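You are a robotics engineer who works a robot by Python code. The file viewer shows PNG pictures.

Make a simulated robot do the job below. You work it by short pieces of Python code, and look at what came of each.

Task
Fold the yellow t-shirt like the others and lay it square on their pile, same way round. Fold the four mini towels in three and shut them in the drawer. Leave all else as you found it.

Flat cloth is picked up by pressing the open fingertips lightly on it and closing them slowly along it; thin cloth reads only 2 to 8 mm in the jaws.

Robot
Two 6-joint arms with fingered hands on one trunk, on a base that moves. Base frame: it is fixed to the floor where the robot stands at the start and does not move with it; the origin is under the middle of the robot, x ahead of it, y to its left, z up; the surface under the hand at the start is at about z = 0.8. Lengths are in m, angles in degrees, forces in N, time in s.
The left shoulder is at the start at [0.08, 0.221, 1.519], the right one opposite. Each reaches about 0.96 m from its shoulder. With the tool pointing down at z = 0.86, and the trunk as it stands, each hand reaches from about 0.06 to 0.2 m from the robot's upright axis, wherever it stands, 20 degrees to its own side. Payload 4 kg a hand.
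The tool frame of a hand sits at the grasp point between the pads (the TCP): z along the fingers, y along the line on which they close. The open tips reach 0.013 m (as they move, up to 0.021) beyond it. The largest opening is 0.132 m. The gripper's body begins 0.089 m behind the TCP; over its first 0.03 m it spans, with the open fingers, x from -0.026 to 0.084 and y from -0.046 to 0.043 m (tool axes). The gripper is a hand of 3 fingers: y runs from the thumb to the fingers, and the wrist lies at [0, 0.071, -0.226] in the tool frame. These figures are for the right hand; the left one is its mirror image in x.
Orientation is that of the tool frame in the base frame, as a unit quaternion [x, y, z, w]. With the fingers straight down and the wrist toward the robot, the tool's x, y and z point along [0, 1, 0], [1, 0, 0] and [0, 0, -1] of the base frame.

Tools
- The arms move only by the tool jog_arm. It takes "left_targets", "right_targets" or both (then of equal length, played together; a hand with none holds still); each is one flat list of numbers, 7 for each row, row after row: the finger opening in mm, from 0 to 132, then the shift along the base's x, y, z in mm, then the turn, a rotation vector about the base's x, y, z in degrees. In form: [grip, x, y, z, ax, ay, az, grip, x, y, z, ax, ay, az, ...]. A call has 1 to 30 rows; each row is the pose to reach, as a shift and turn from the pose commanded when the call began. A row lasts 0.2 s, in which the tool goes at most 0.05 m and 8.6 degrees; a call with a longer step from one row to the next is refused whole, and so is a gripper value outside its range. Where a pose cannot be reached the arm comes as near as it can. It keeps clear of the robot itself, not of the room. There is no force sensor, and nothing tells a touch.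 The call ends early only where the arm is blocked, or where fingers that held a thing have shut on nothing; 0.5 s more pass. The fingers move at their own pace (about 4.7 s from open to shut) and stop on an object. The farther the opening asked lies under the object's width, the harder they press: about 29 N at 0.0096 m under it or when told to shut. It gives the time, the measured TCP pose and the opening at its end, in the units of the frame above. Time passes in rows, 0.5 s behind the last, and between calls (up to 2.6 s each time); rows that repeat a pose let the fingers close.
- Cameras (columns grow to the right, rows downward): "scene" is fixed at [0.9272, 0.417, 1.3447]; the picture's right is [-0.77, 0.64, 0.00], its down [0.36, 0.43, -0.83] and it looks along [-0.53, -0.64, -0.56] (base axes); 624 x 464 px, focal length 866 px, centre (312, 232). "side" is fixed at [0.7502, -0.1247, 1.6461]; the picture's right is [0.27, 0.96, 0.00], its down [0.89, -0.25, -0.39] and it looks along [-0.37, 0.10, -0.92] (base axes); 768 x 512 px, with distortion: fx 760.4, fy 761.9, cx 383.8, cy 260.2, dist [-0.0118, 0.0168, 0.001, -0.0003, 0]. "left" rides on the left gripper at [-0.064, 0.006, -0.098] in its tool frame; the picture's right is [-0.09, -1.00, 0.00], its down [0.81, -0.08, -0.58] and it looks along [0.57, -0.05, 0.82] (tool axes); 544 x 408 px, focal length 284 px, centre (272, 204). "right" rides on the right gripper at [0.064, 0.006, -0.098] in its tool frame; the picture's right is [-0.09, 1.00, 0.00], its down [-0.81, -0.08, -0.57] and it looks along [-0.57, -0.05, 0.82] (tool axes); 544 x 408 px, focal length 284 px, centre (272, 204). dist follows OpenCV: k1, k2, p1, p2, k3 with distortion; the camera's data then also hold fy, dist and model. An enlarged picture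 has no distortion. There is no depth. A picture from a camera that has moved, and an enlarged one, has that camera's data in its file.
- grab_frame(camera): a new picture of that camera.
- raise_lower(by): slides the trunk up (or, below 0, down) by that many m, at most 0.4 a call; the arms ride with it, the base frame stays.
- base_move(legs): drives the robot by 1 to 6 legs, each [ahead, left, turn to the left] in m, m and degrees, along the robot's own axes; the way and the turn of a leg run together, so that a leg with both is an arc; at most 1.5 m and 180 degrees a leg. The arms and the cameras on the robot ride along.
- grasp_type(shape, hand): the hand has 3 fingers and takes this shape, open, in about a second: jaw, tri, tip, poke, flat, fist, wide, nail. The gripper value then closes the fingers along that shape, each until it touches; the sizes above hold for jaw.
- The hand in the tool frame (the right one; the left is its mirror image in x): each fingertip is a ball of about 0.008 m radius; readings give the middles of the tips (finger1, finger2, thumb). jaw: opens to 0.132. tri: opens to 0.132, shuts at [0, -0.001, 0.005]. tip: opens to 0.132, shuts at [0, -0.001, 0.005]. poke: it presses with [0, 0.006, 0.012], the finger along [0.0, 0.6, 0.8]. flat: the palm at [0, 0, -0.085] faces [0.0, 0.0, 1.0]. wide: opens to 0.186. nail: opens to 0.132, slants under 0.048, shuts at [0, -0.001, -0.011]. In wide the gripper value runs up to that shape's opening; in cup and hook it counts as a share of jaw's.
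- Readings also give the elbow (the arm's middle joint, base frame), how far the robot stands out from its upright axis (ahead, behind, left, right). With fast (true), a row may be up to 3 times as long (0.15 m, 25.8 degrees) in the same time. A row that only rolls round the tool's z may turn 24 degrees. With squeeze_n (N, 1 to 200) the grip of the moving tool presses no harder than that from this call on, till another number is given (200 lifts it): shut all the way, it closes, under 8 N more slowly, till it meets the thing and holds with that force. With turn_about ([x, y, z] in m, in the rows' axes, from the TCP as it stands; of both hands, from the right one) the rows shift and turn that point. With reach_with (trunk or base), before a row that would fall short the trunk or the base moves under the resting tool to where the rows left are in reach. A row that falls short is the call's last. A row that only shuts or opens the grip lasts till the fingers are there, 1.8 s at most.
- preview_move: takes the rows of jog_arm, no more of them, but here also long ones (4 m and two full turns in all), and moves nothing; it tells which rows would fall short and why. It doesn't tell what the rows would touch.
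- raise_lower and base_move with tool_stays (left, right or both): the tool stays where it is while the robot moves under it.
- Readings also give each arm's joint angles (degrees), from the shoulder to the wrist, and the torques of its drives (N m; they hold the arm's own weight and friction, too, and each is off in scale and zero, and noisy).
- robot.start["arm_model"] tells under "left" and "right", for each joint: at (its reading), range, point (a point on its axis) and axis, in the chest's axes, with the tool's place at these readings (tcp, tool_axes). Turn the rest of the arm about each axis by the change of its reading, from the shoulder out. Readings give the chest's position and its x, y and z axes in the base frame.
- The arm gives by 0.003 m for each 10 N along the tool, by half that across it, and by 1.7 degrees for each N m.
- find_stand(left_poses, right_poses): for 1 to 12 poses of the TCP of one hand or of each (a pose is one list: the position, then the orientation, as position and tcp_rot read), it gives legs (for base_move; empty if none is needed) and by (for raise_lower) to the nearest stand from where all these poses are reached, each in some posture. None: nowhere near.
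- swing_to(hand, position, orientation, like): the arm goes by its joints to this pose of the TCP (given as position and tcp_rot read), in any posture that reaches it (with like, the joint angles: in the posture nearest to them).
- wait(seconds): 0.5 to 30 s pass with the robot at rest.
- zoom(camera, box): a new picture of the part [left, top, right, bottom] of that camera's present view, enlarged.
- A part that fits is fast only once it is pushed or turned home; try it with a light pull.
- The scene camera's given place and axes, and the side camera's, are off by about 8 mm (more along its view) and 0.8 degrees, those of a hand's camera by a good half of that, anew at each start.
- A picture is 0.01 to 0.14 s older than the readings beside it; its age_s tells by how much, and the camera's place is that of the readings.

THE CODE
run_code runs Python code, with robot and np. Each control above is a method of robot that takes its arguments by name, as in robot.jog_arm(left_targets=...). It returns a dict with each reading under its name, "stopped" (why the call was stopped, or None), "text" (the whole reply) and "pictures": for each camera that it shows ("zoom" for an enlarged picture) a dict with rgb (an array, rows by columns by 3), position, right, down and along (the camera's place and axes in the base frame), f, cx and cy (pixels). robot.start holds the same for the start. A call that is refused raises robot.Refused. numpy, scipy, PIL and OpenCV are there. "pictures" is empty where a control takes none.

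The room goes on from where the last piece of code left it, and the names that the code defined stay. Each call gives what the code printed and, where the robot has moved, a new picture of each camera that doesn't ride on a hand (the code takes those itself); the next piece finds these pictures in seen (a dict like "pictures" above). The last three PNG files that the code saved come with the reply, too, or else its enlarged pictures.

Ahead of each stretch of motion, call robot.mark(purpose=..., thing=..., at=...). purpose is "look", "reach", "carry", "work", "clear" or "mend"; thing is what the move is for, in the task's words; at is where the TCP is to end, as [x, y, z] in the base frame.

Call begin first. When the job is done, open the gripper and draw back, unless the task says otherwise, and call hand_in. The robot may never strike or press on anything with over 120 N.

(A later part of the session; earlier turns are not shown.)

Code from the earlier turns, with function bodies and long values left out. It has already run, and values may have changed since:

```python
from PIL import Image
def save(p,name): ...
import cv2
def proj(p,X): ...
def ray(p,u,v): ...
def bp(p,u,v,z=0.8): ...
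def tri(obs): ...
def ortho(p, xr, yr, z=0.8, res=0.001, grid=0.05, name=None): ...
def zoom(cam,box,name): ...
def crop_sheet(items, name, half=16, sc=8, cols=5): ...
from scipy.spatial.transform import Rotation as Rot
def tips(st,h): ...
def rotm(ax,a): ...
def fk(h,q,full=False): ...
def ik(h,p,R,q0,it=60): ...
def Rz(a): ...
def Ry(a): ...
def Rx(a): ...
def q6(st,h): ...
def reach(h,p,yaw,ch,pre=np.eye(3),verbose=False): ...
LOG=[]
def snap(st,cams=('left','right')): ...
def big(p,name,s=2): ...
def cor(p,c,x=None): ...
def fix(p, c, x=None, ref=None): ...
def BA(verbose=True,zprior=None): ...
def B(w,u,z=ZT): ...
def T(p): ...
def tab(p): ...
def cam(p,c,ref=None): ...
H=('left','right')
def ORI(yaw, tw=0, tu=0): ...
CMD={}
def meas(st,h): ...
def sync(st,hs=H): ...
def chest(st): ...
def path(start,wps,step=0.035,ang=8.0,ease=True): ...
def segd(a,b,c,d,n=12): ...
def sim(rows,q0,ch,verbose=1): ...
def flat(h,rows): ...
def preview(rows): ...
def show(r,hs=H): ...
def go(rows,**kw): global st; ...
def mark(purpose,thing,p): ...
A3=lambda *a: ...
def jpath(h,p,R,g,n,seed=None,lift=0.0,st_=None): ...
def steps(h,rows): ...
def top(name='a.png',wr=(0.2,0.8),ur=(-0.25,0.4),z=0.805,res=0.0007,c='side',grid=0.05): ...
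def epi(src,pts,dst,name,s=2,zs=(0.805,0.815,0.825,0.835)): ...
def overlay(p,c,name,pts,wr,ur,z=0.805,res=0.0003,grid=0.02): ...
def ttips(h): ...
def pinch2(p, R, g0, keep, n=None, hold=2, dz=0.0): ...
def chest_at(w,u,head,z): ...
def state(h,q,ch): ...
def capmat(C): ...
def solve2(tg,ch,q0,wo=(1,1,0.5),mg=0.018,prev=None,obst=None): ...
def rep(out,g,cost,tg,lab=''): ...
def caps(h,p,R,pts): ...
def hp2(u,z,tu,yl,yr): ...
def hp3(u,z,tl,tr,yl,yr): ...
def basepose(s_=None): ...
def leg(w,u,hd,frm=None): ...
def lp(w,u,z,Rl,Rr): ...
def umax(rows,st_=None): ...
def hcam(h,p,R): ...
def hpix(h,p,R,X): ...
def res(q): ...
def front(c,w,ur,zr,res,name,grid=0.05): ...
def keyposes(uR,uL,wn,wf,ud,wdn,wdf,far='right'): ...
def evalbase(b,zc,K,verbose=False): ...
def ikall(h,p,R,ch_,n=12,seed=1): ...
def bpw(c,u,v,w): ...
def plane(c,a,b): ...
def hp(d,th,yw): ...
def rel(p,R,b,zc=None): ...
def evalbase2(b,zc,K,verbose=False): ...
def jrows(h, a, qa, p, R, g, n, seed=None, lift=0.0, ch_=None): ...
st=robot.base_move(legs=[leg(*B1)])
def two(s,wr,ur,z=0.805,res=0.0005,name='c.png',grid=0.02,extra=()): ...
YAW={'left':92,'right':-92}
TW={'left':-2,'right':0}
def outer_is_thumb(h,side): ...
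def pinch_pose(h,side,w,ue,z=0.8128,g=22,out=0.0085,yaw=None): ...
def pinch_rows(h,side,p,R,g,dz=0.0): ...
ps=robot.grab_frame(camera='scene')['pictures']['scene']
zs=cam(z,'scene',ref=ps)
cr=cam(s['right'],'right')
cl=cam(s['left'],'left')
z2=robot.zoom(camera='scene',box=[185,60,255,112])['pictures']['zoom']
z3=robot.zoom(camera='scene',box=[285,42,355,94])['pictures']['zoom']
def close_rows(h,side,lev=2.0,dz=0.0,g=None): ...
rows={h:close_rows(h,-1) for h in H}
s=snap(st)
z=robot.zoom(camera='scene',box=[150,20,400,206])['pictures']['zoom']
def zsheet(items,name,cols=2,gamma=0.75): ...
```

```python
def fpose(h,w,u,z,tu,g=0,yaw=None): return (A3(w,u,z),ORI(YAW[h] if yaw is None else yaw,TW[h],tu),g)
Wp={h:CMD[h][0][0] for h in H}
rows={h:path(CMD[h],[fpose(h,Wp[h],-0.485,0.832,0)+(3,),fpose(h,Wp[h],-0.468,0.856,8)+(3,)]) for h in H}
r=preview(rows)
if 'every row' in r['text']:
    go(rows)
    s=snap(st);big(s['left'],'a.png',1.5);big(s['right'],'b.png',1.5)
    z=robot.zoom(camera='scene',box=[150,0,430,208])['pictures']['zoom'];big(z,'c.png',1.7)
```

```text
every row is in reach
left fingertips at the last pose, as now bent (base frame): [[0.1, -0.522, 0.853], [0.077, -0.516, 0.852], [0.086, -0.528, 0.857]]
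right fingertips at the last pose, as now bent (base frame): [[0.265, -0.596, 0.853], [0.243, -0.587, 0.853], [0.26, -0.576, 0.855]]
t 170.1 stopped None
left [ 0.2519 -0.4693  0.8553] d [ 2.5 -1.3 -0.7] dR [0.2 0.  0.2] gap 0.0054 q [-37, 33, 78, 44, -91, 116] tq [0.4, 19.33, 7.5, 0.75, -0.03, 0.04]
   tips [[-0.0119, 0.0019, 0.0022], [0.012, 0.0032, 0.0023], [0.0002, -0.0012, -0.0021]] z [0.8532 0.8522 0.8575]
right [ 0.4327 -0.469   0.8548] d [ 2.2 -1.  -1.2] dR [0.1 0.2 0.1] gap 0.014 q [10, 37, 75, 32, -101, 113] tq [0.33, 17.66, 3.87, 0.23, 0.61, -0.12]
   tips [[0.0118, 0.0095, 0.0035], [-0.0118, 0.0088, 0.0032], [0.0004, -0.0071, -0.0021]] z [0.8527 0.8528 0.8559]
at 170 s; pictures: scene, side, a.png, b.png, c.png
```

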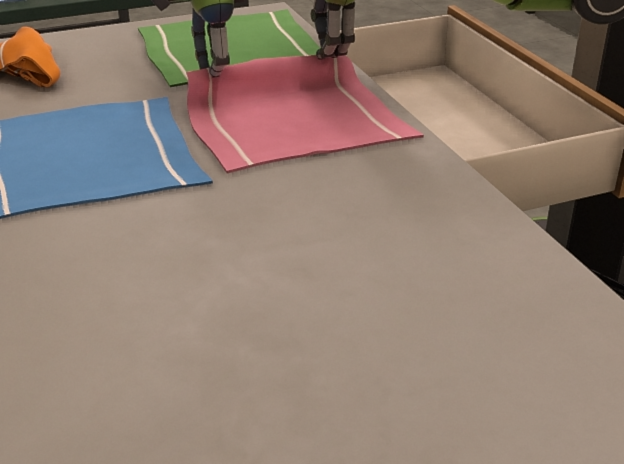

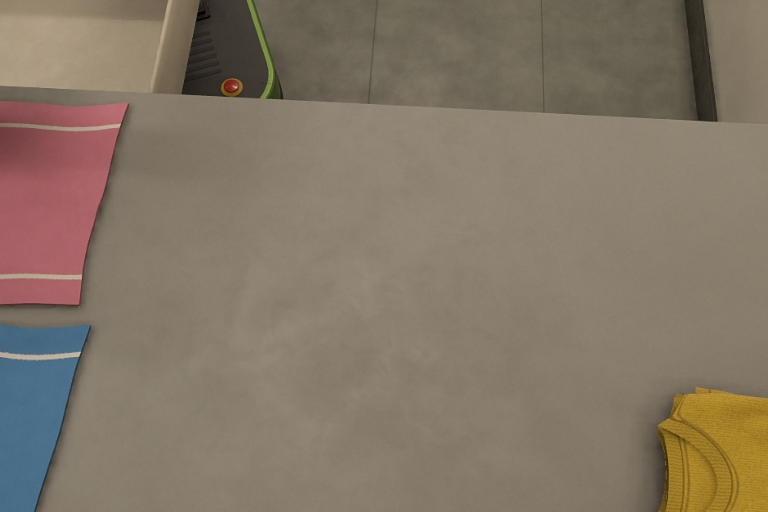

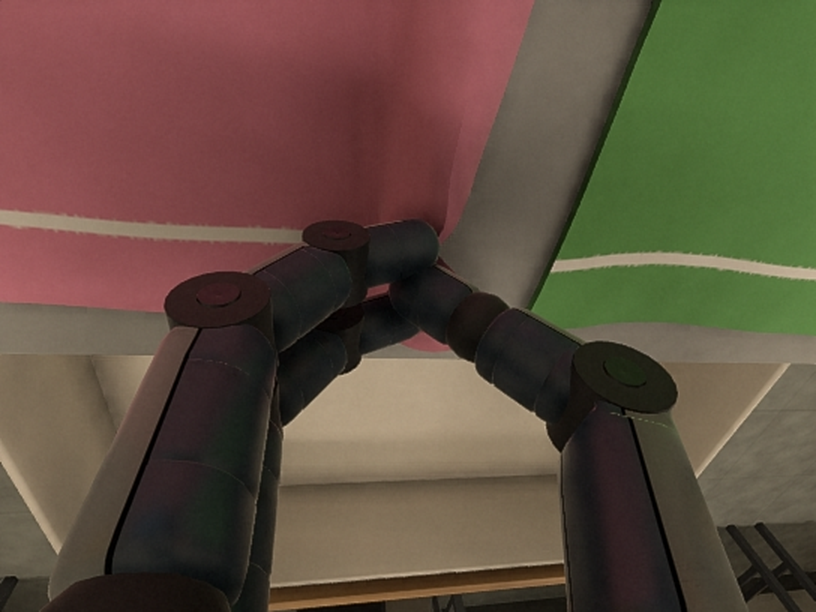

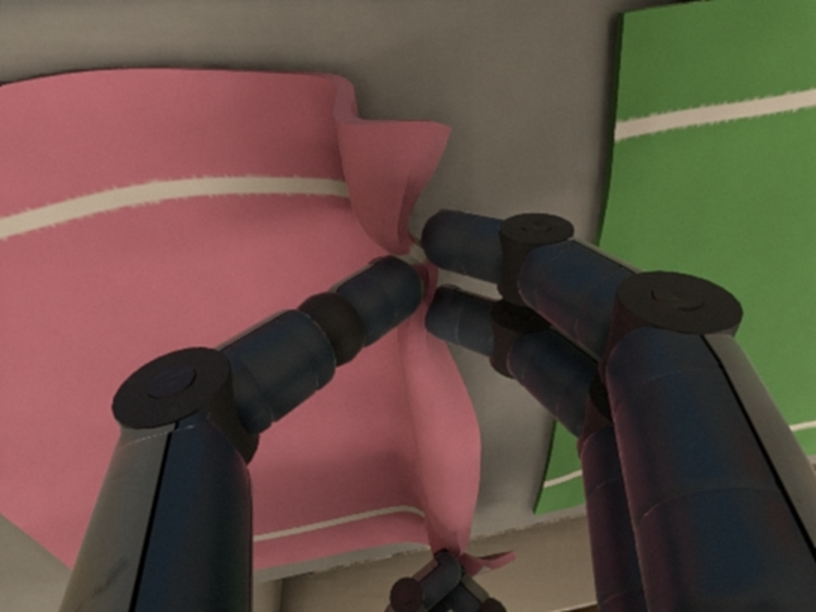

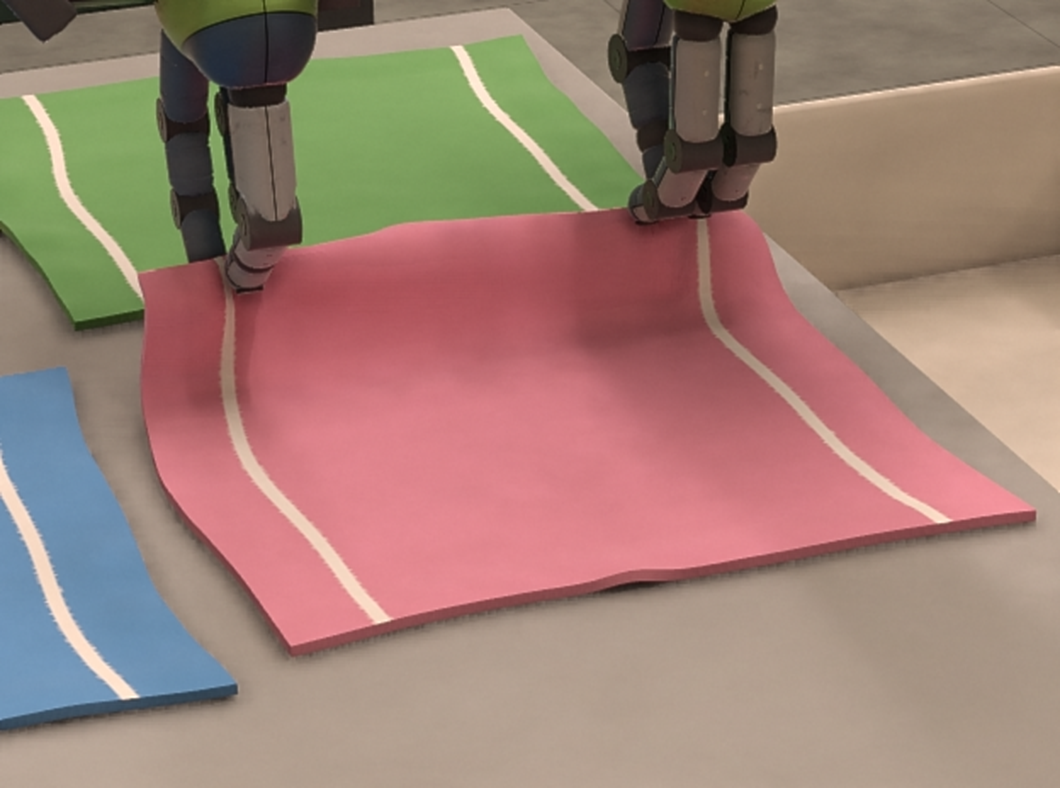

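```python
def arc(h,w,uf,L,d,zl=0.834,tl=35,short=0.006,first=False,ztop=0.805):
    # d=+1: flap travels to the left.  uf: fold apex, L: length from TCP to the fold
    hz=L-(zl-ztop)+0.008-short;K=[]
    if first: K+=[fpose(h,w,uf-d*L*0.82,ztop+0.028,0)+(3,),fpose(h,w,uf-d*L*0.52,ztop+L*0.70,d*8)+(2,)]
    K+=[fpose(h,w,uf-d*0.004,ztop+L*0.93,d*20)+(3,),fpose(h,w,uf+d*hz*0.55,(ztop+L*0.98+zl)/2,d*(tl-5))+(3,),fpose(h,w,uf+d*hz,zl,d*tl)+(3,)]
    return K
rows={'left':path(CMD['left'],arc('left',Wp['left'],-0.436,0.083,1)),'right':path(CMD['right'],arc('right',Wp['right'],-0.437,0.072,1))}
for h in H:print(steps(h,rows[h]),np.array([r[0] for r in rows[h]])[:,1:].round(3).tolist())
r=preview(rows)
if 'every row' in r['text']:
    mark('work','pink mini towel',rows['right'][-1][0]);go(rows)
    s=snap(st);big(s['left'],'a.png',1.5);big(s['right'],'b.png',1.5)
    two(s,(0.17,0.53),(-0.50,-0.24),z=0.812)
```

```text
(np.float64(0.017), np.float64(4.0)) [[-0.459, 0.87], [-0.45, 0.879], [-0.44, 0.882], [-0.429, 0.878], [-0.416, 0.869], [-0.405, 0.86], [-0.396, 0.852], [-0.387, 0.843], [-0.38, 0.834]]
(np.float64(0.013), np.float64(4.0)) [[-0.459, 0.865], [-0.45, 0.87], [-0.441, 0.872], [-0.431, 0.869], [-0.421, 0.862], [-0.412, 0.855], [-0.405, 0.848], [-0.398, 0.841], [-0.392, 0.834]]
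every row is in reach
left fingertips at the last pose, as now bent (base frame): [[0.127, -0.443, 0.83], [0.104, -0.436, 0.829], [0.115, -0.441, 0.835]]
right fingertips at the last pose, as now bent (base frame): [[0.29, -0.524, 0.836], [0.268, -0.515, 0.835], [0.285, -0.504, 0.829]]
!! time: 172.7
left_position: [0.1153, -0.4413, 0.8329]
left_tcp_rot: [0.138, 0.943, -0.299, -0.039]
left_finger_gap: 0.0
left_shape: jaw
left_fingertips: [[-0.0122, 0.0029, 0.0068], [0.0119, 0.003, 0.0067], [-0.0002, -0.0049, 0.0051]]
left_joint angles: [-19.0, 27.5, 0.0, 72.1, 75.3, -92.6, 98.5]
left_joint torques: [0.53, 18.71, -0.73, 7.55, 0.9, 0.26, -0.15]
left_elbow: [-0.166, -0.165, 0.959]
right_position: [0.2833, -0.5106, 0.8326]
right_tcp_rot: [0.938, -0.173, -0.044, 0.297]
right_finger_gap: 0.013
right_shape: jaw
right_fingertips: [[0.0126, 0.0117, 0.0029], [-0.0118, 0.0088, 0.0032], [0.0003, -0.006, -0.0005]]
right_joint angles: [-6.6, 49.0, 0.0, 47.9, 3.8, -93.2, 120.2]
right_joint torques: [0.97, 19.59, 1.05, 3.78, 0.06, 0.09, -0.07]
right_elbow: [-0.039, -0.498, 1.057]
left joints allow a turn about the tool's z of: [40.0, -70.0]
right joints allow a turn about the tool's z of: [50.0, -20.0]
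trunk travel left (down, up): [-0.527, 0.313]
robot x, y, heading: [-0.4348, -0.337, 2.8]
stands out: [0.82, 0.29, 0.31, 0.3]
chest position: [-0.4295, -0.3321, 1.2741]
chest axes: [[0.9988, 0.0493, -0.0035], [-0.0493, 0.9988, 0.0004], [0.0035, -0.0003, 1.0]]
stopped in row 9 (left hand): the held thing left the tool; the commanded pose is now the measured one
t 172.7 stopped stopped in row 9 (left hand): the held thing left the tool; the commanded pose is now the measured one
left [ 0.2514 -0.3806  0.8329] d [ 2.  -0.6 -1.1] dR [-0.1  0.2  0.1] gap 0.0 q [-19, 28, 72, 75, -93, 98] tq [0.53, 18.71, 7.55, 0.9, 0.26, -0.15]
   tips [[-0.0122, 0.0029, 0.0068], [0.0119, 0.003, 0.0067], [-0.0002, -0.0049, 0.0051]] z [0.8258 0.8256 0.8315]
right [ 0.4327 -0.3921  0.8326] d [ 2.2 -0.1 -1.4] dR [ 0.1 -0.  -0.1] gap 0.013 q [-7, 49, 48, 4, -93, 120] tq [0.97, 19.59, 3.78, 0.06, 0.09, -0.07]
   tips [[0.0126, 0.0117, 0.0029], [-0.0118, 0.0088, 0.0032], [0.0003, -0.006, -0.0005]] z [0.8372 0.8348 0.8296]
at 173 s; pictures: scene, side, a.png, b.png, c.png
```

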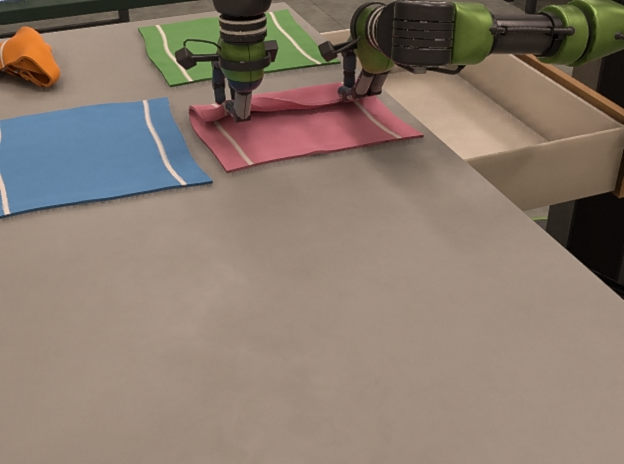

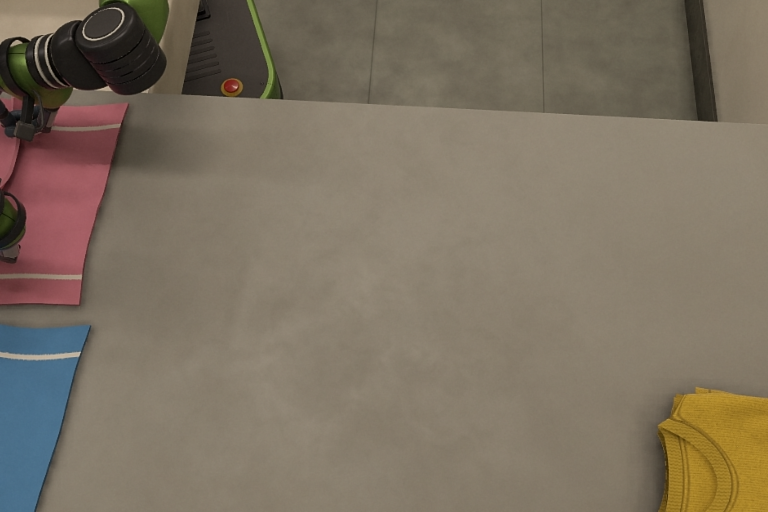

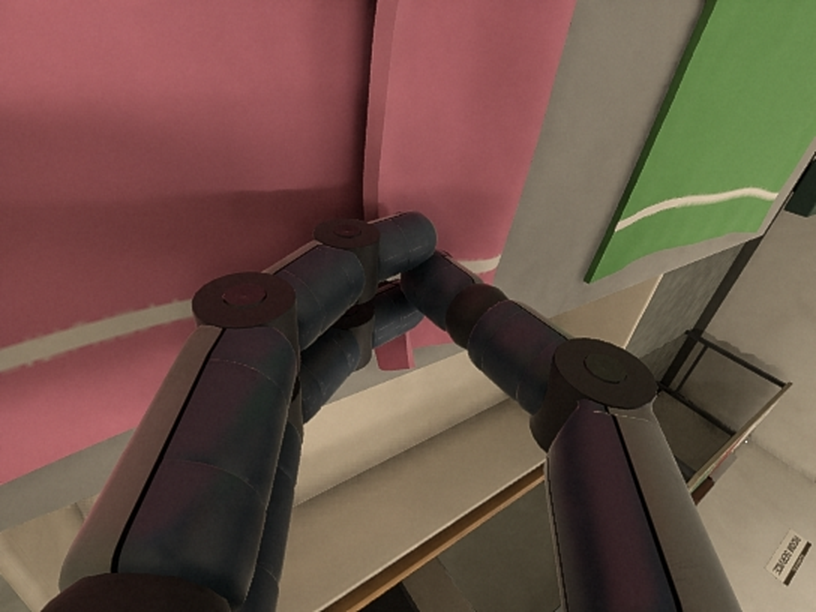

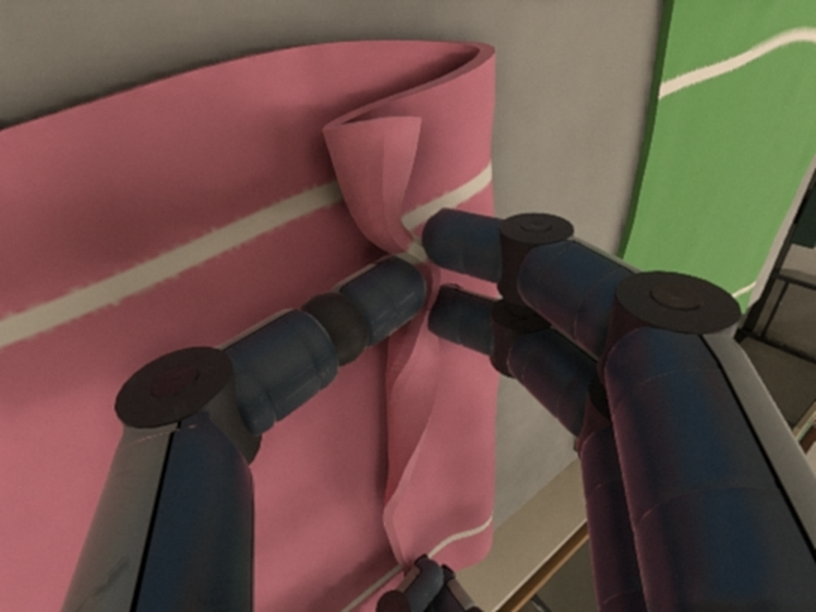

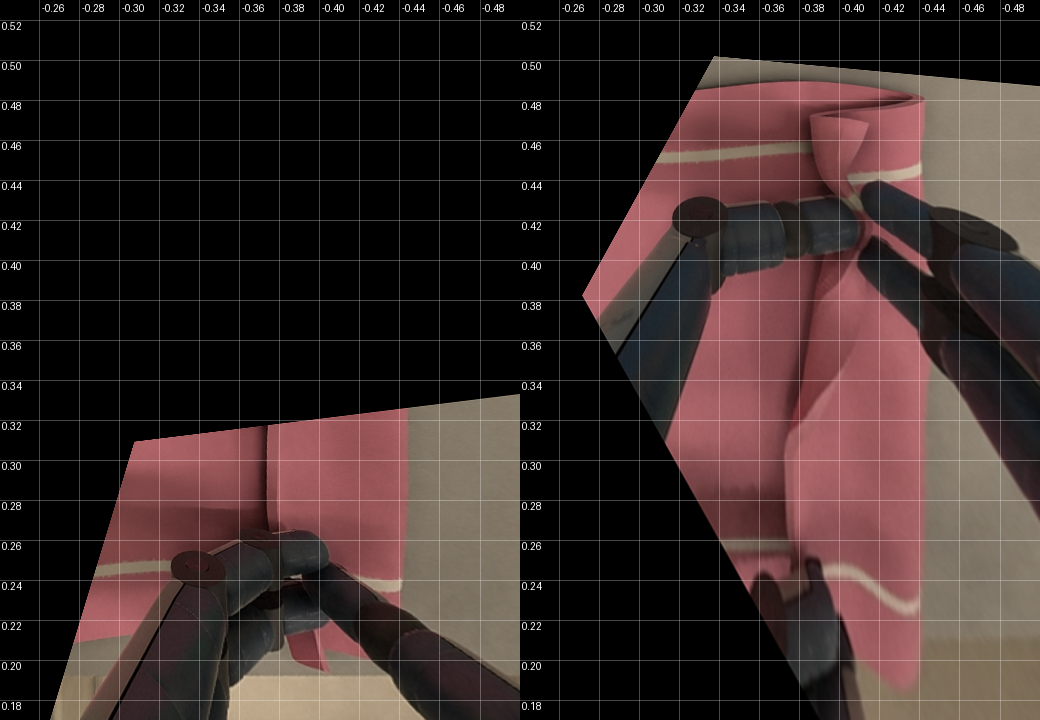

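```python
sync(st,['left']);pR=CMD['right'][0].copy();sync(st,['right']);print(CMD['right'][0]-pR)
zsheet([('left',[200,150,360,270]),('right',[220,318,340,408]),('scene',[300,60,420,150]),('side',[0,80,90,200]),('scene',[175,70,295,160]),('right',[180,10,380,160])],'a.png')
```

```text
[ 2.21078822e-03 -6.12407563e-05 -1.40000000e-03]
at 173 s; pictures: a.png
```

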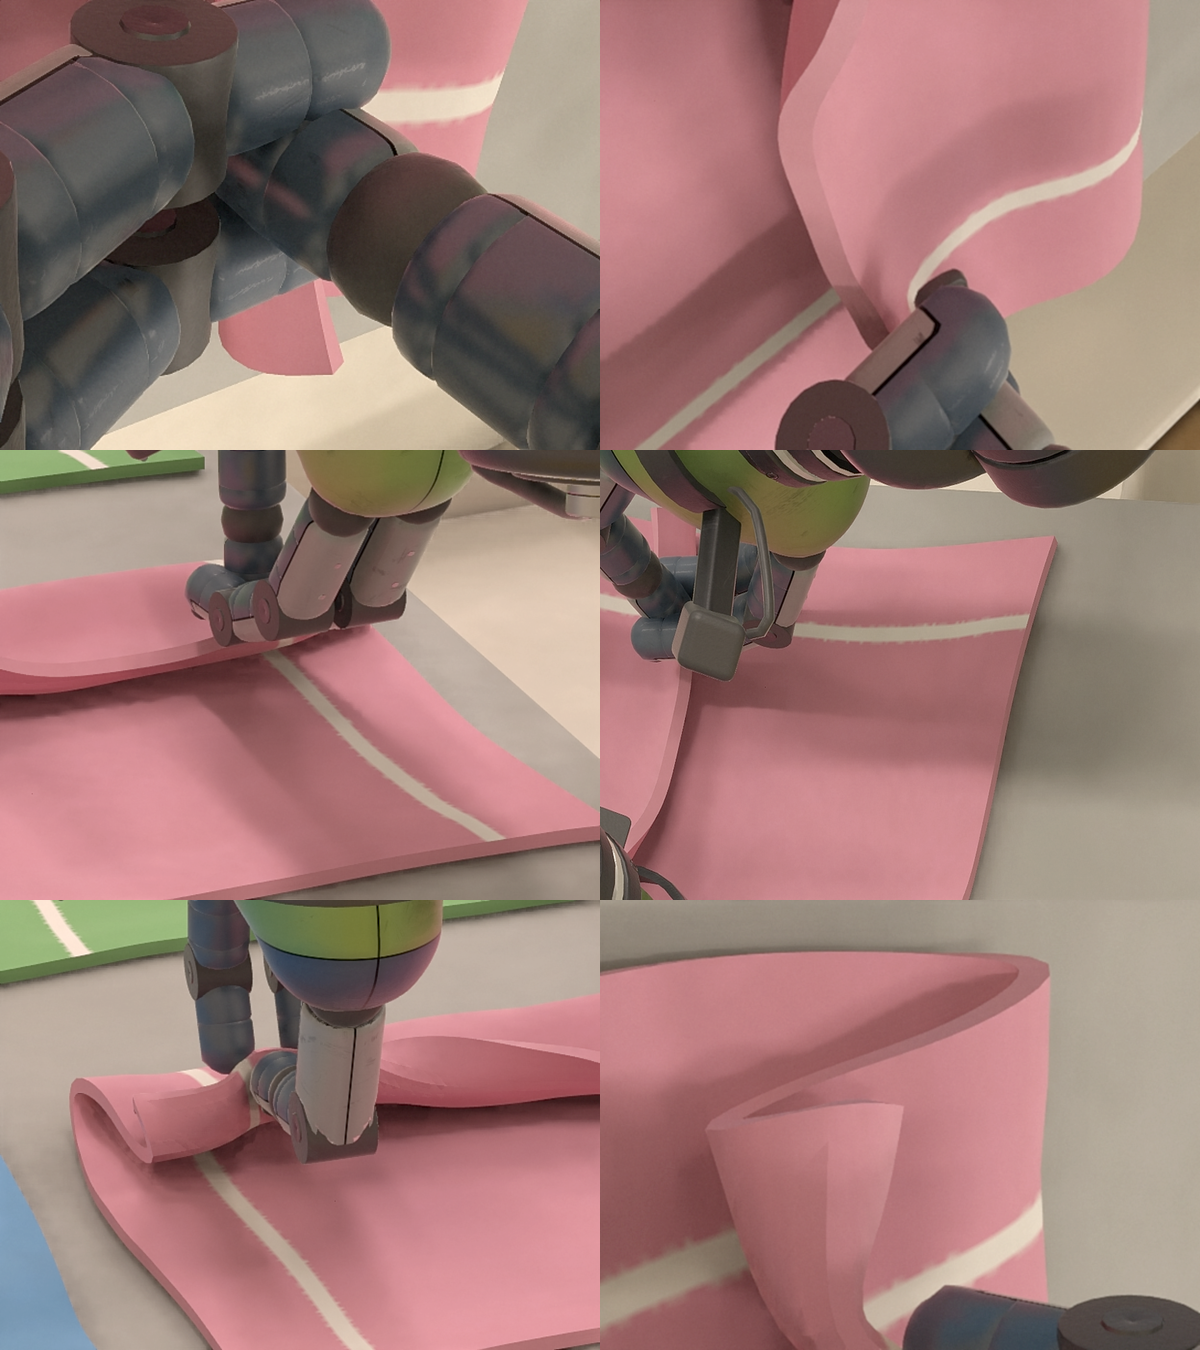

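```python
def edge_side(wlist,ulo,uhi,z=0.805,test=None,c='side'):
    p=robot.grab_frame(camera=c)['pictures'][c];cc=cam(p,c);out=[]
    for w in wlist:
        us=np.arange(uhi,ulo,-0.0003);uv=proj(cc,np.stack([np.full_like(us,w),us,np.full_like(us,z)],-1)).astype(np.float32)
        px=cv2.remap(p['rgb'],uv[None,:,0]-0.5,uv[None,:,1]-0.5,cv2.INTER_LINEAR)[0].astype(float)
        sat=(px.max(1)-px.min(1))/(px.max(1)+1);i=np.argmax(sat>0.33);out.append(round(us[i],4))
    return out
print(edge_side([0.21,0.25,0.30,0.35,0.40,0.43,0.47],-0.3,-0.2))
def release_rows(h,d,pull=0.0,g=22,n_open=3):
    p,R,_=CMD[h];p1=p+[0,d*pull,0];rows=[]
    if pull: rows+=[(p+[0,d*pull*0.5,0],R,0),(p1,R,0)]
    ax=-R[:,2]
    rows+=[(p1+ax*0.001*i,R,g) for i in range(1,n_open+1)]
    return rows,(p1+ax*0.001*n_open,R,g)
GO={'left':26,'right':32}
HV={h:pinch_pose(h,+1,Wp[h],-0.250,g=GO[h]) for h in H}
rr,a=release_rows('right',1,0.012,22)
rr+=path(a,[(a[0]-a[1][:,2]*0.03+[0,0.008,-0.003],a[1],24,3),(A3(Wp['right'],-0.30,0.868),ORI(-92,0,22),28,3),(HV['right'][0]+[0,0,0.032],HV['right'][1],GO['right'],4)])
p,R,_=CMD['left']
rl=path(CMD['left'],[(p+[0,0.006,0.002],R,6,2),(p+[0,0.014,0.006],R,14,3),(p+[0,0.038,0.026],R,22,3),(A3(Wp['left'],-0.30,0.866),ORI(92,-2,20),26,3),(HV['left'][0]+[0,0,0.032],HV['left'][1],GO['left'],4)])
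rl=[(r[0],r[1],0 if i<2 else max(r[2],14)) for i,r in enumerate(rl)]
rows={'left':rl,'right':rr};print(len(rl),len(rr),steps('left',rl),steps('right',rr))
r=preview(rows)
if 'every row' in r['text']:
    mark('reach','pink mini towel',rr[-1][0]);go(rows)
    s=snap(st);big(s['left'],'a.png',1.5);big(s['right'],'b.png',1.5)
    z=robot.zoom(camera='scene',box=[160,0,440,208])['pictures']['zoom'];big(z,'c.png',1.7)
```

```text
[np.float64(-0.2483), np.float64(-0.2507), np.float64(-0.2522), np.float64(-0.2546), np.float64(-0.2582), np.float64(-0.2579), np.float64(-0.2534)]
15 15 (np.float64(0.016), np.float64(5.0)) (np.float64(0.021), np.float64(4.3))
every row is in reach
left fingertips at the last pose, as now bent (base frame): [[0.162, -0.335, 0.842], [0.139, -0.328, 0.841], [0.152, -0.328, 0.844]]
right fingertips at the last pose, as now bent (base frame): [[0.328, -0.405, 0.843], [0.307, -0.394, 0.843], [0.323, -0.384, 0.845]]
t 177.4 stopped None
left [ 0.2491 -0.2626  0.8449] d [-0.1  0.1  0.1] dR [ 0.2  0.1 -0.2] gap 0.0252 q [-17, 30, 83, 46, -107, 103] tq [0.69, 18.42, 7.88, 0.58, 0.26, -0.1]
   tips [[-0.0119, 0.0208, 0.0051], [0.0125, 0.021, 0.0045], [0.0004, -0.0223, 0.0038]] z [0.8388 0.8386 0.8426]
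right [ 0.4296 -0.2658  0.8446] d [-0.9 -0.4 -0.2] dR [-0.1  0.1  0. ] gap 0.0295 q [-8, 50, 49, 28, -82, 121] tq [0.44, 19.22, 3.99, 0.3, 0.11, 0.0]
   tips [[0.0123, 0.0231, 0.006], [-0.0112, 0.0241, 0.0058], [0.0006, -0.0246, 0.0038]] z [0.8415 0.8418 0.8378]
at 177 s; pictures: scene, side, a.png, b.png, c.png
```

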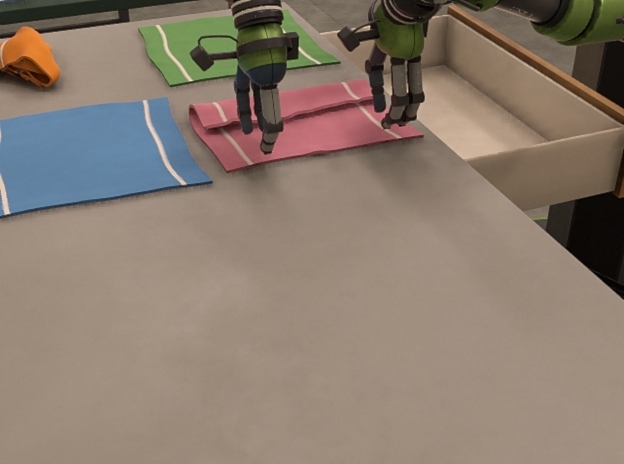

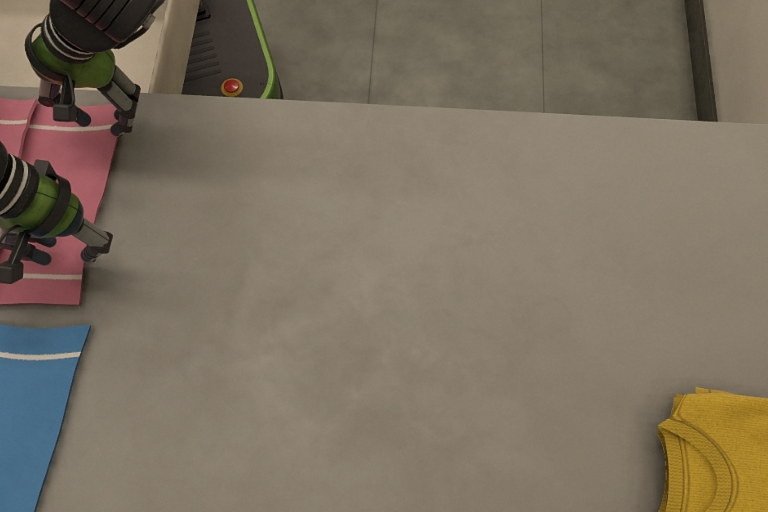

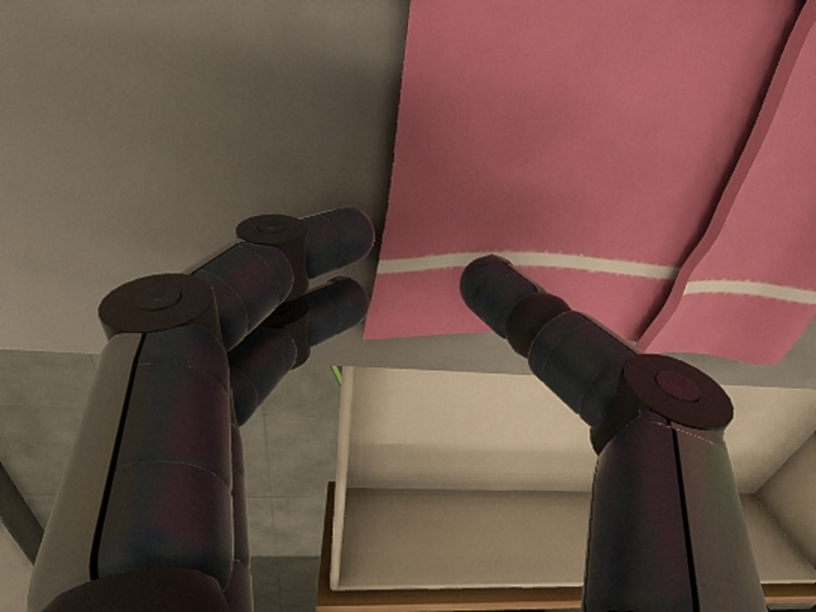

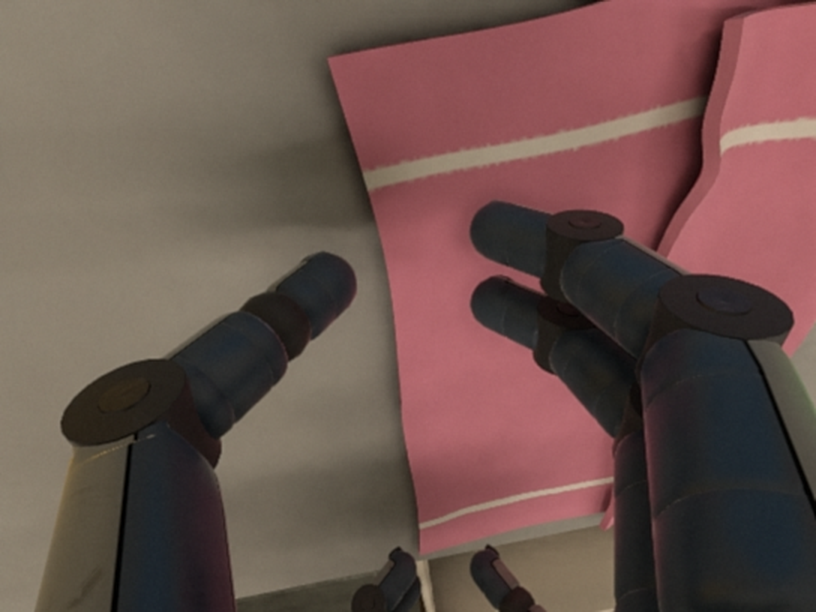

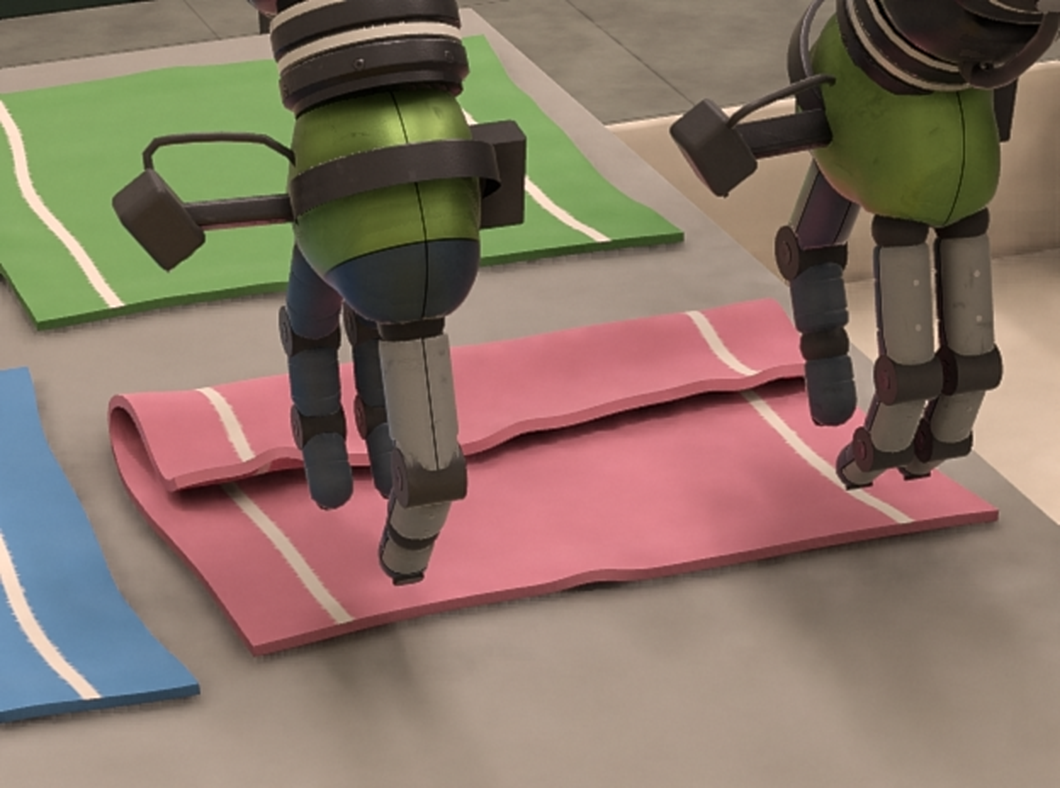

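```python
ps=robot.grab_frame(camera='scene')['pictures']['scene'];zs=cam(z,'scene',ref=ps);cr=cam(s['right'],'right');cl=cam(s['left'],'left')
print('flap far corner',tri([(zs,163/1.7,477/1.7),(cr,742/1.5,15/1.5)]))
print('flap stripe far',tri([(zs,247/1.7,460/1.7),(cr,722/1.5,143/1.5)]))
print('flap stripe near',tri([(zs,745/1.7,374/1.7),(cl,686/1.5,288/1.5)]))
print('fold near',tri([(zs,770/1.7,299/1.7),(cl,778/1.5,364/1.5)]))
two(s,(0.17,0.53),(-0.46,-0.2),z=0.805)
```

```text
flap far corner (array([ 0.48035519, -0.36204832,  0.8187837 ]), [array([3.3, 0.4]), array([ 3.7, -5.9])])
flap stripe far (array([ 0.44744054, -0.3664367 ,  0.81860679]), [array([ 3. , -0.9]), array([ 1.1, -4.4])])
flap stripe near (array([ 0.24336765, -0.37298792,  0.81574177]), [array([ 4. , -0.6]), array([ 3. , -3.8])])
fold near (array([ 0.20573543, -0.43773442,  0.81481091]), [array([ 0.6, -0.2]), array([ 0.3, -0.5])])
at 177 s; pictures: c.png
```

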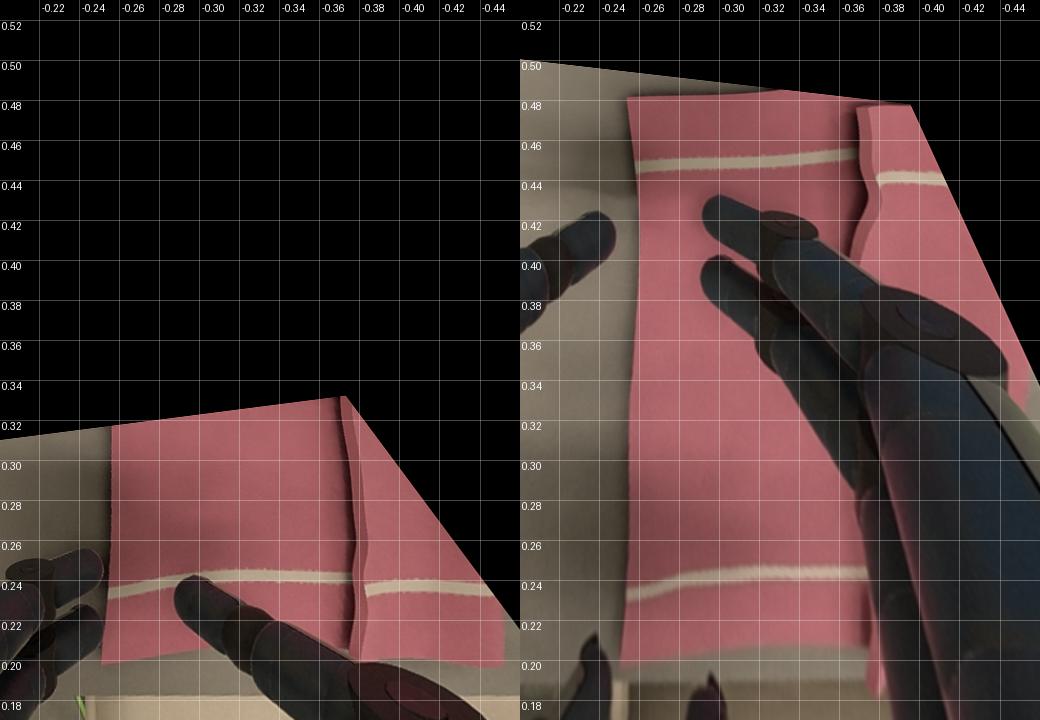

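```python
def pinch_pose(h,side,w,ue,z=0.8128,g=22,out=0.0085,yaw=None,gm=None):
    th=outer_is_thumb(h,side);tu=side*(5 if th else 2)
    R=ORI(YAW[h] if yaw is None else yaw,TW[h],tu)
    u=ue+side*(out-((gm or g)/2000+(0.0095 if th else 0.0083)))
    return A3(w,u,z)-R[:,2]*0.0045*[1,1,0],R,g
sync(st)
E={'left':(0.25,-0.2555),'right':(0.43,-0.2595)}
PP={h:pinch_pose(h,+1,*E[h],g=GO[h],gm=st[h+'_finger_gap']*1000) for h in H}
rows={h:path(CMD[h],[(PP[h][0]+[0,0,0.010],PP[h][1],GO[h],2),(PP[h][0],PP[h][1],GO[h],3)]) for h in H}
for h in H: rows[h]+=[rows[h][-1]]+pinch2(PP[h][0],PP[h][1],GO[h],+1 if outer_is_thumb(h,1) else -1,n=8)
r=preview(rows)
if 'every row' in r['text']:
    mark('work','pink mini towel',rows['right'][-1][0]);go(rows)
    s=snap(st);big(s['left'],'a.png',1.5);big(s['right'],'b.png',1.5)
    zsheet([('left',[220,135,340,225]),('right',[220,120,340,210]),('scene',[160,60,440,200]),('right',[255,340,345,408])],'c.png')
```

```text
every row is in reach
left fingertips at the last pose, as now bent (base frame): [[0.163, -0.334, 0.807], [0.14, -0.327, 0.807], [0.139, -0.372, 0.81]]
right fingertips at the last pose, as now bent (base frame): [[0.315, -0.441, 0.809], [0.293, -0.433, 0.809], [0.321, -0.391, 0.807]]
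t 180.7 stopped None
left [ 0.2502 -0.2848  0.813 ] d [-0.2 -0.   0.2] dR [-0.1 -0.4  0.1] gap 0.0122 q [-20, 28, 81, 43, -102, 102] tq [0.13, 18.11, 7.12, 0.59, 0.19, -0.07]
   tips [[-0.0115, 0.0091, 0.0034], [0.0122, 0.0085, 0.0033], [-0.001, -0.008, -0.0006]] z [0.8097 0.8089 0.8139]
right [ 0.4294 -0.2917  0.8147] d [0.  0.2 1.9] dR [ 0.3 -0.  -0.1] gap 0.0137 q [-5, 46, 52, 31, -80, 118] tq [1.05, 16.97, 3.19, 0.08, 0.1, -0.05]
   tips [[0.0122, 0.008, 0.0015], [-0.0122, 0.0088, 0.0026], [-0.0001, -0.0081, 0.0]] z [0.8139 0.8128 0.814 ]
at 181 s; pictures: scene, side, a.png, b.png, c.png
```

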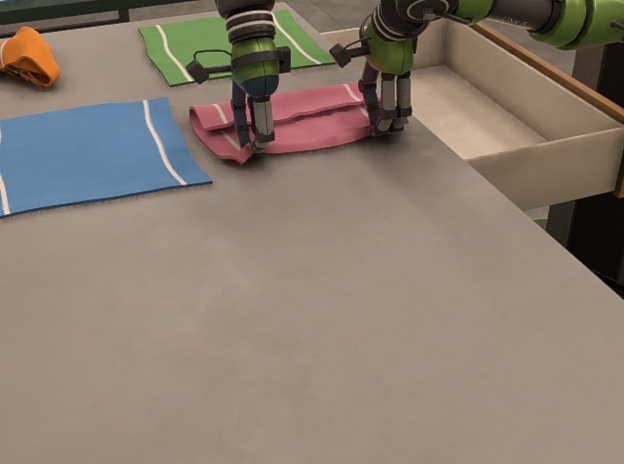

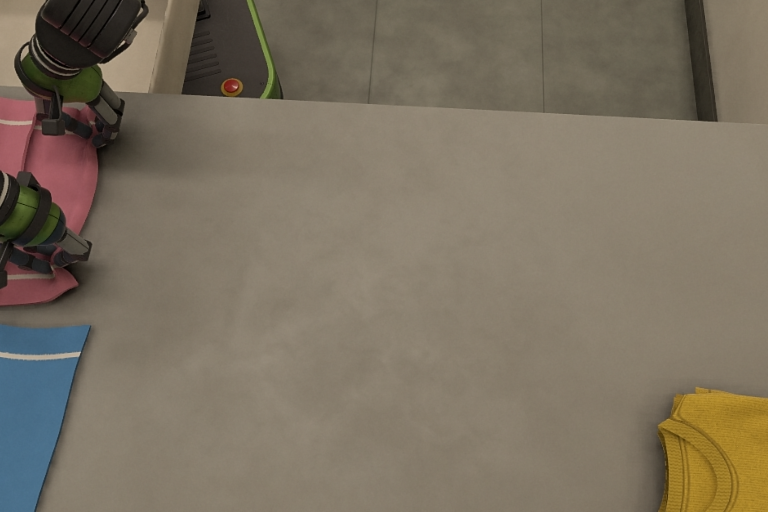

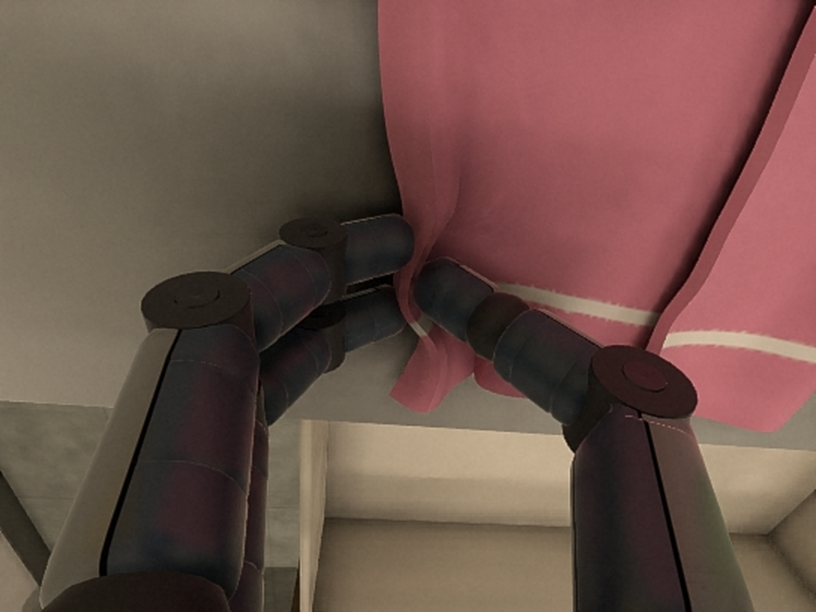

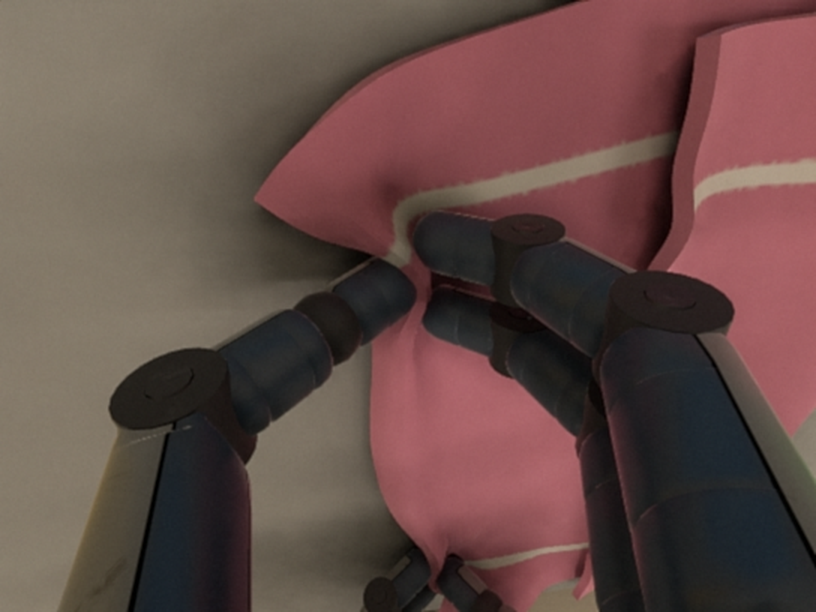

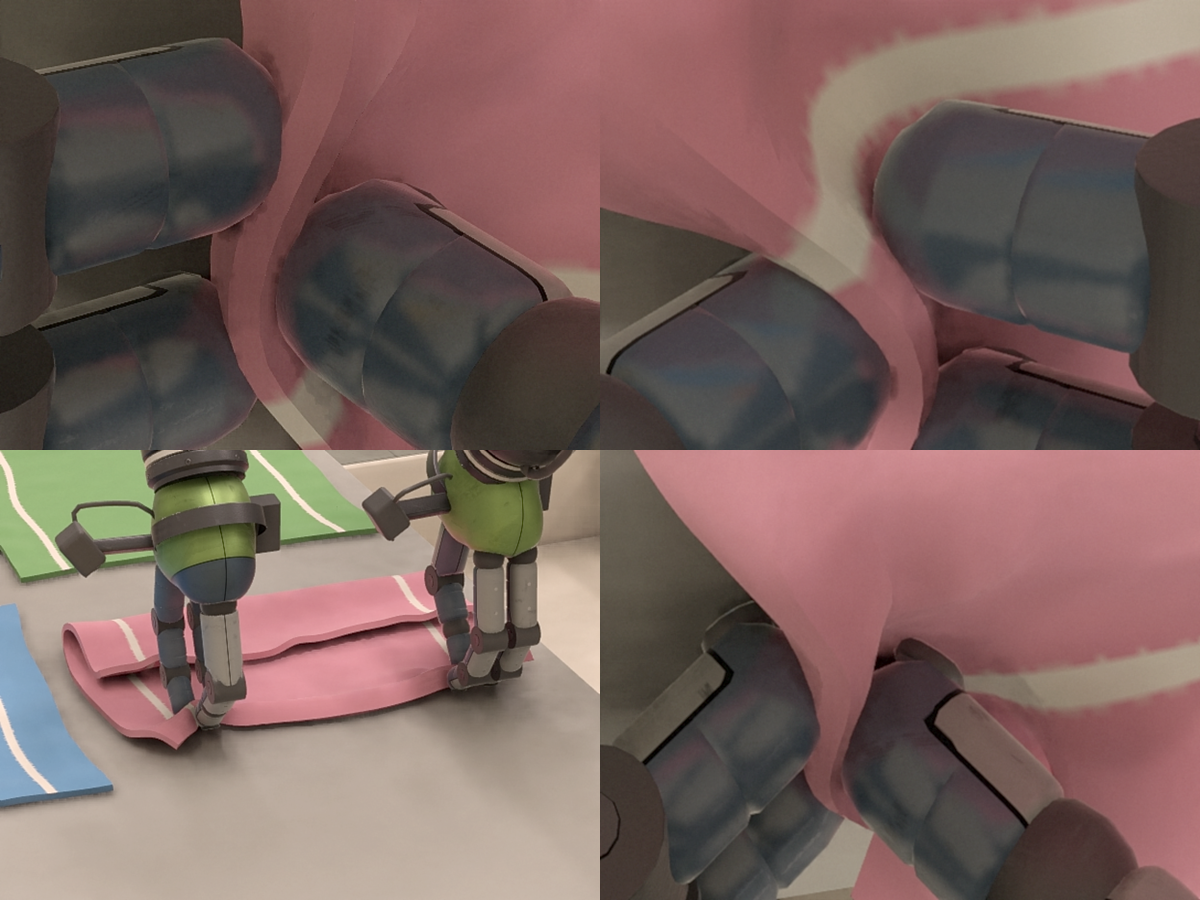

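```python
Wp={h:CMD[h][0][0] for h in H}
def arc2(h,w,uf,L,d,zl,hz,tl=35):
    z0=0.805;p0=CMD[h][0]
    return path(CMD[h],[fpose(h,w,p0[1]+d*0.006,z0+0.028,0)+(2,),fpose(h,w,uf-d*L*0.48,z0+L*0.70,d*8)+(2,),fpose(h,w,uf-d*0.004,z0+L*0.93,d*20)+(3,),fpose(h,w,uf+d*hz*0.55,(z0+L*0.99+zl)/2,d*(tl-5))+(3,),fpose(h,w,uf+d*hz,zl,d*tl)+(3,)])
rows={'left':arc2('left',Wp['left'],-0.346,0.073,-1,0.848,0.055),'right':arc2('right',Wp['right'],-0.347,0.070,-1,0.848,0.053)}
for h in H:print(steps(h,rows[h]),np.array([r[0] for r in rows[h]])[:,1:].round(3).tolist())
r=preview(rows);sim(rows,{h:q6(st,h) for h in H},chest(st),6)
if 'every row' in r['text']:
    mark('work','pink mini towel',rows['right'][-1][0]);go(rows)
    s=snap(st);big(s['left'],'a.png',1.5);big(s['right'],'b.png',1.5)
    z=robot.zoom(camera='scene',box=[160,0,440,208])['pictures']['zoom'];big(z,'c.png',1.7)
```

```text
(np.float64(0.016), np.float64(4.0)) [[-0.287, 0.823], [-0.291, 0.833], [-0.299, 0.845], [-0.311, 0.856], [-0.321, 0.864], [-0.331, 0.87], [-0.342, 0.873], [-0.354, 0.871], [-0.366, 0.867], [-0.376, 0.863], [-0.385, 0.858], [-0.394, 0.853], [-0.401, 0.848]]
(np.float64(0.013), np.float64(4.0)) [[-0.294, 0.823], [-0.298, 0.833], [-0.305, 0.844], [-0.313, 0.854], [-0.323, 0.861], [-0.333, 0.868], [-0.343, 0.87], [-0.354, 0.869], [-0.366, 0.865], [-0.376, 0.861], [-0.385, 0.857], [-0.393, 0.853], [-0.4, 0.848]]
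every row is in reach
left fingertips at the last pose, as now bent (base frame): [[0.122, -0.455, 0.851], [0.099, -0.448, 0.85], [0.106, -0.467, 0.844]]
right fingertips at the last pose, as now bent (base frame): [[0.287, -0.526, 0.842], [0.264, -0.518, 0.841], [0.28, -0.511, 0.853]]
 0 l [-21, 30, 80, 42, -103, 103] e0 dq1 elb[-0.09, -0.22, 0.97] wr[0.24, -0.21, 1.05] | r [-4, 46, 53, 33, -80, 117] e0 dq2 elb[0.12, -0.5, 1.04] wr[0.43, -0.35, 1.05] | gap 0.050 cam/box
 6 l [-35, 35, 82, 20, -108, 112] e0 dq4 elb[-0.07, -0.28, 0.99] wr[0.24, -0.35, 1.11] | r [8, 37, 70, 57, -85, 113] e0 dq4 elb[0.1, -0.57, 1.0] wr[0.43, -0.49, 1.06] | gap 0.049 cam/box
12 l [-46, 40, 67, 3, -102, 116] e0 dq3 elb[-0.07, -0.33, 1.01] wr[0.24, -0.47, 1.07] | r [17, 33, 66, 74, -87, 101] e0 dq2 elb[0.08, -0.61, 0.98] wr[0.43, -0.59, 0.99] | gap 0.043 flange/fore
t 184.6 stopped None
left [ 0.2507 -0.4013  0.8477] d [ 0.3 -0.3 -0.3] dR [-0.1 -0.5 -0.1] gap 0.0119 q [-46, 39, 69, 3, -102, 117] tq [0.35, 21.73, 7.12, 0.01, 0.19, -0.12]
   tips [[-0.0115, 0.0091, 0.0034], [0.0122, 0.0085, 0.0033], [0.0, -0.0072, -0.0002]] z [0.8508 0.8491 0.8438]
right [ 0.4294 -0.4003  0.8482] d [-0.  -0.3  0.2] dR [ 0.2  0.1 -0.1] gap 0.0126 q [17, 32, 68, 74, -87, 102] tq [0.13, 15.08, 4.22, 0.78, 0.4, -0.07]
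   tips [[0.0125, 0.007, 0.0022], [-0.012, 0.0079, 0.0029], [-0.0001, -0.0081, 0.0]] z [0.8421 0.8415 0.8529]
at 185 s; pictures: scene, side, a.png, b.png, c.png
```

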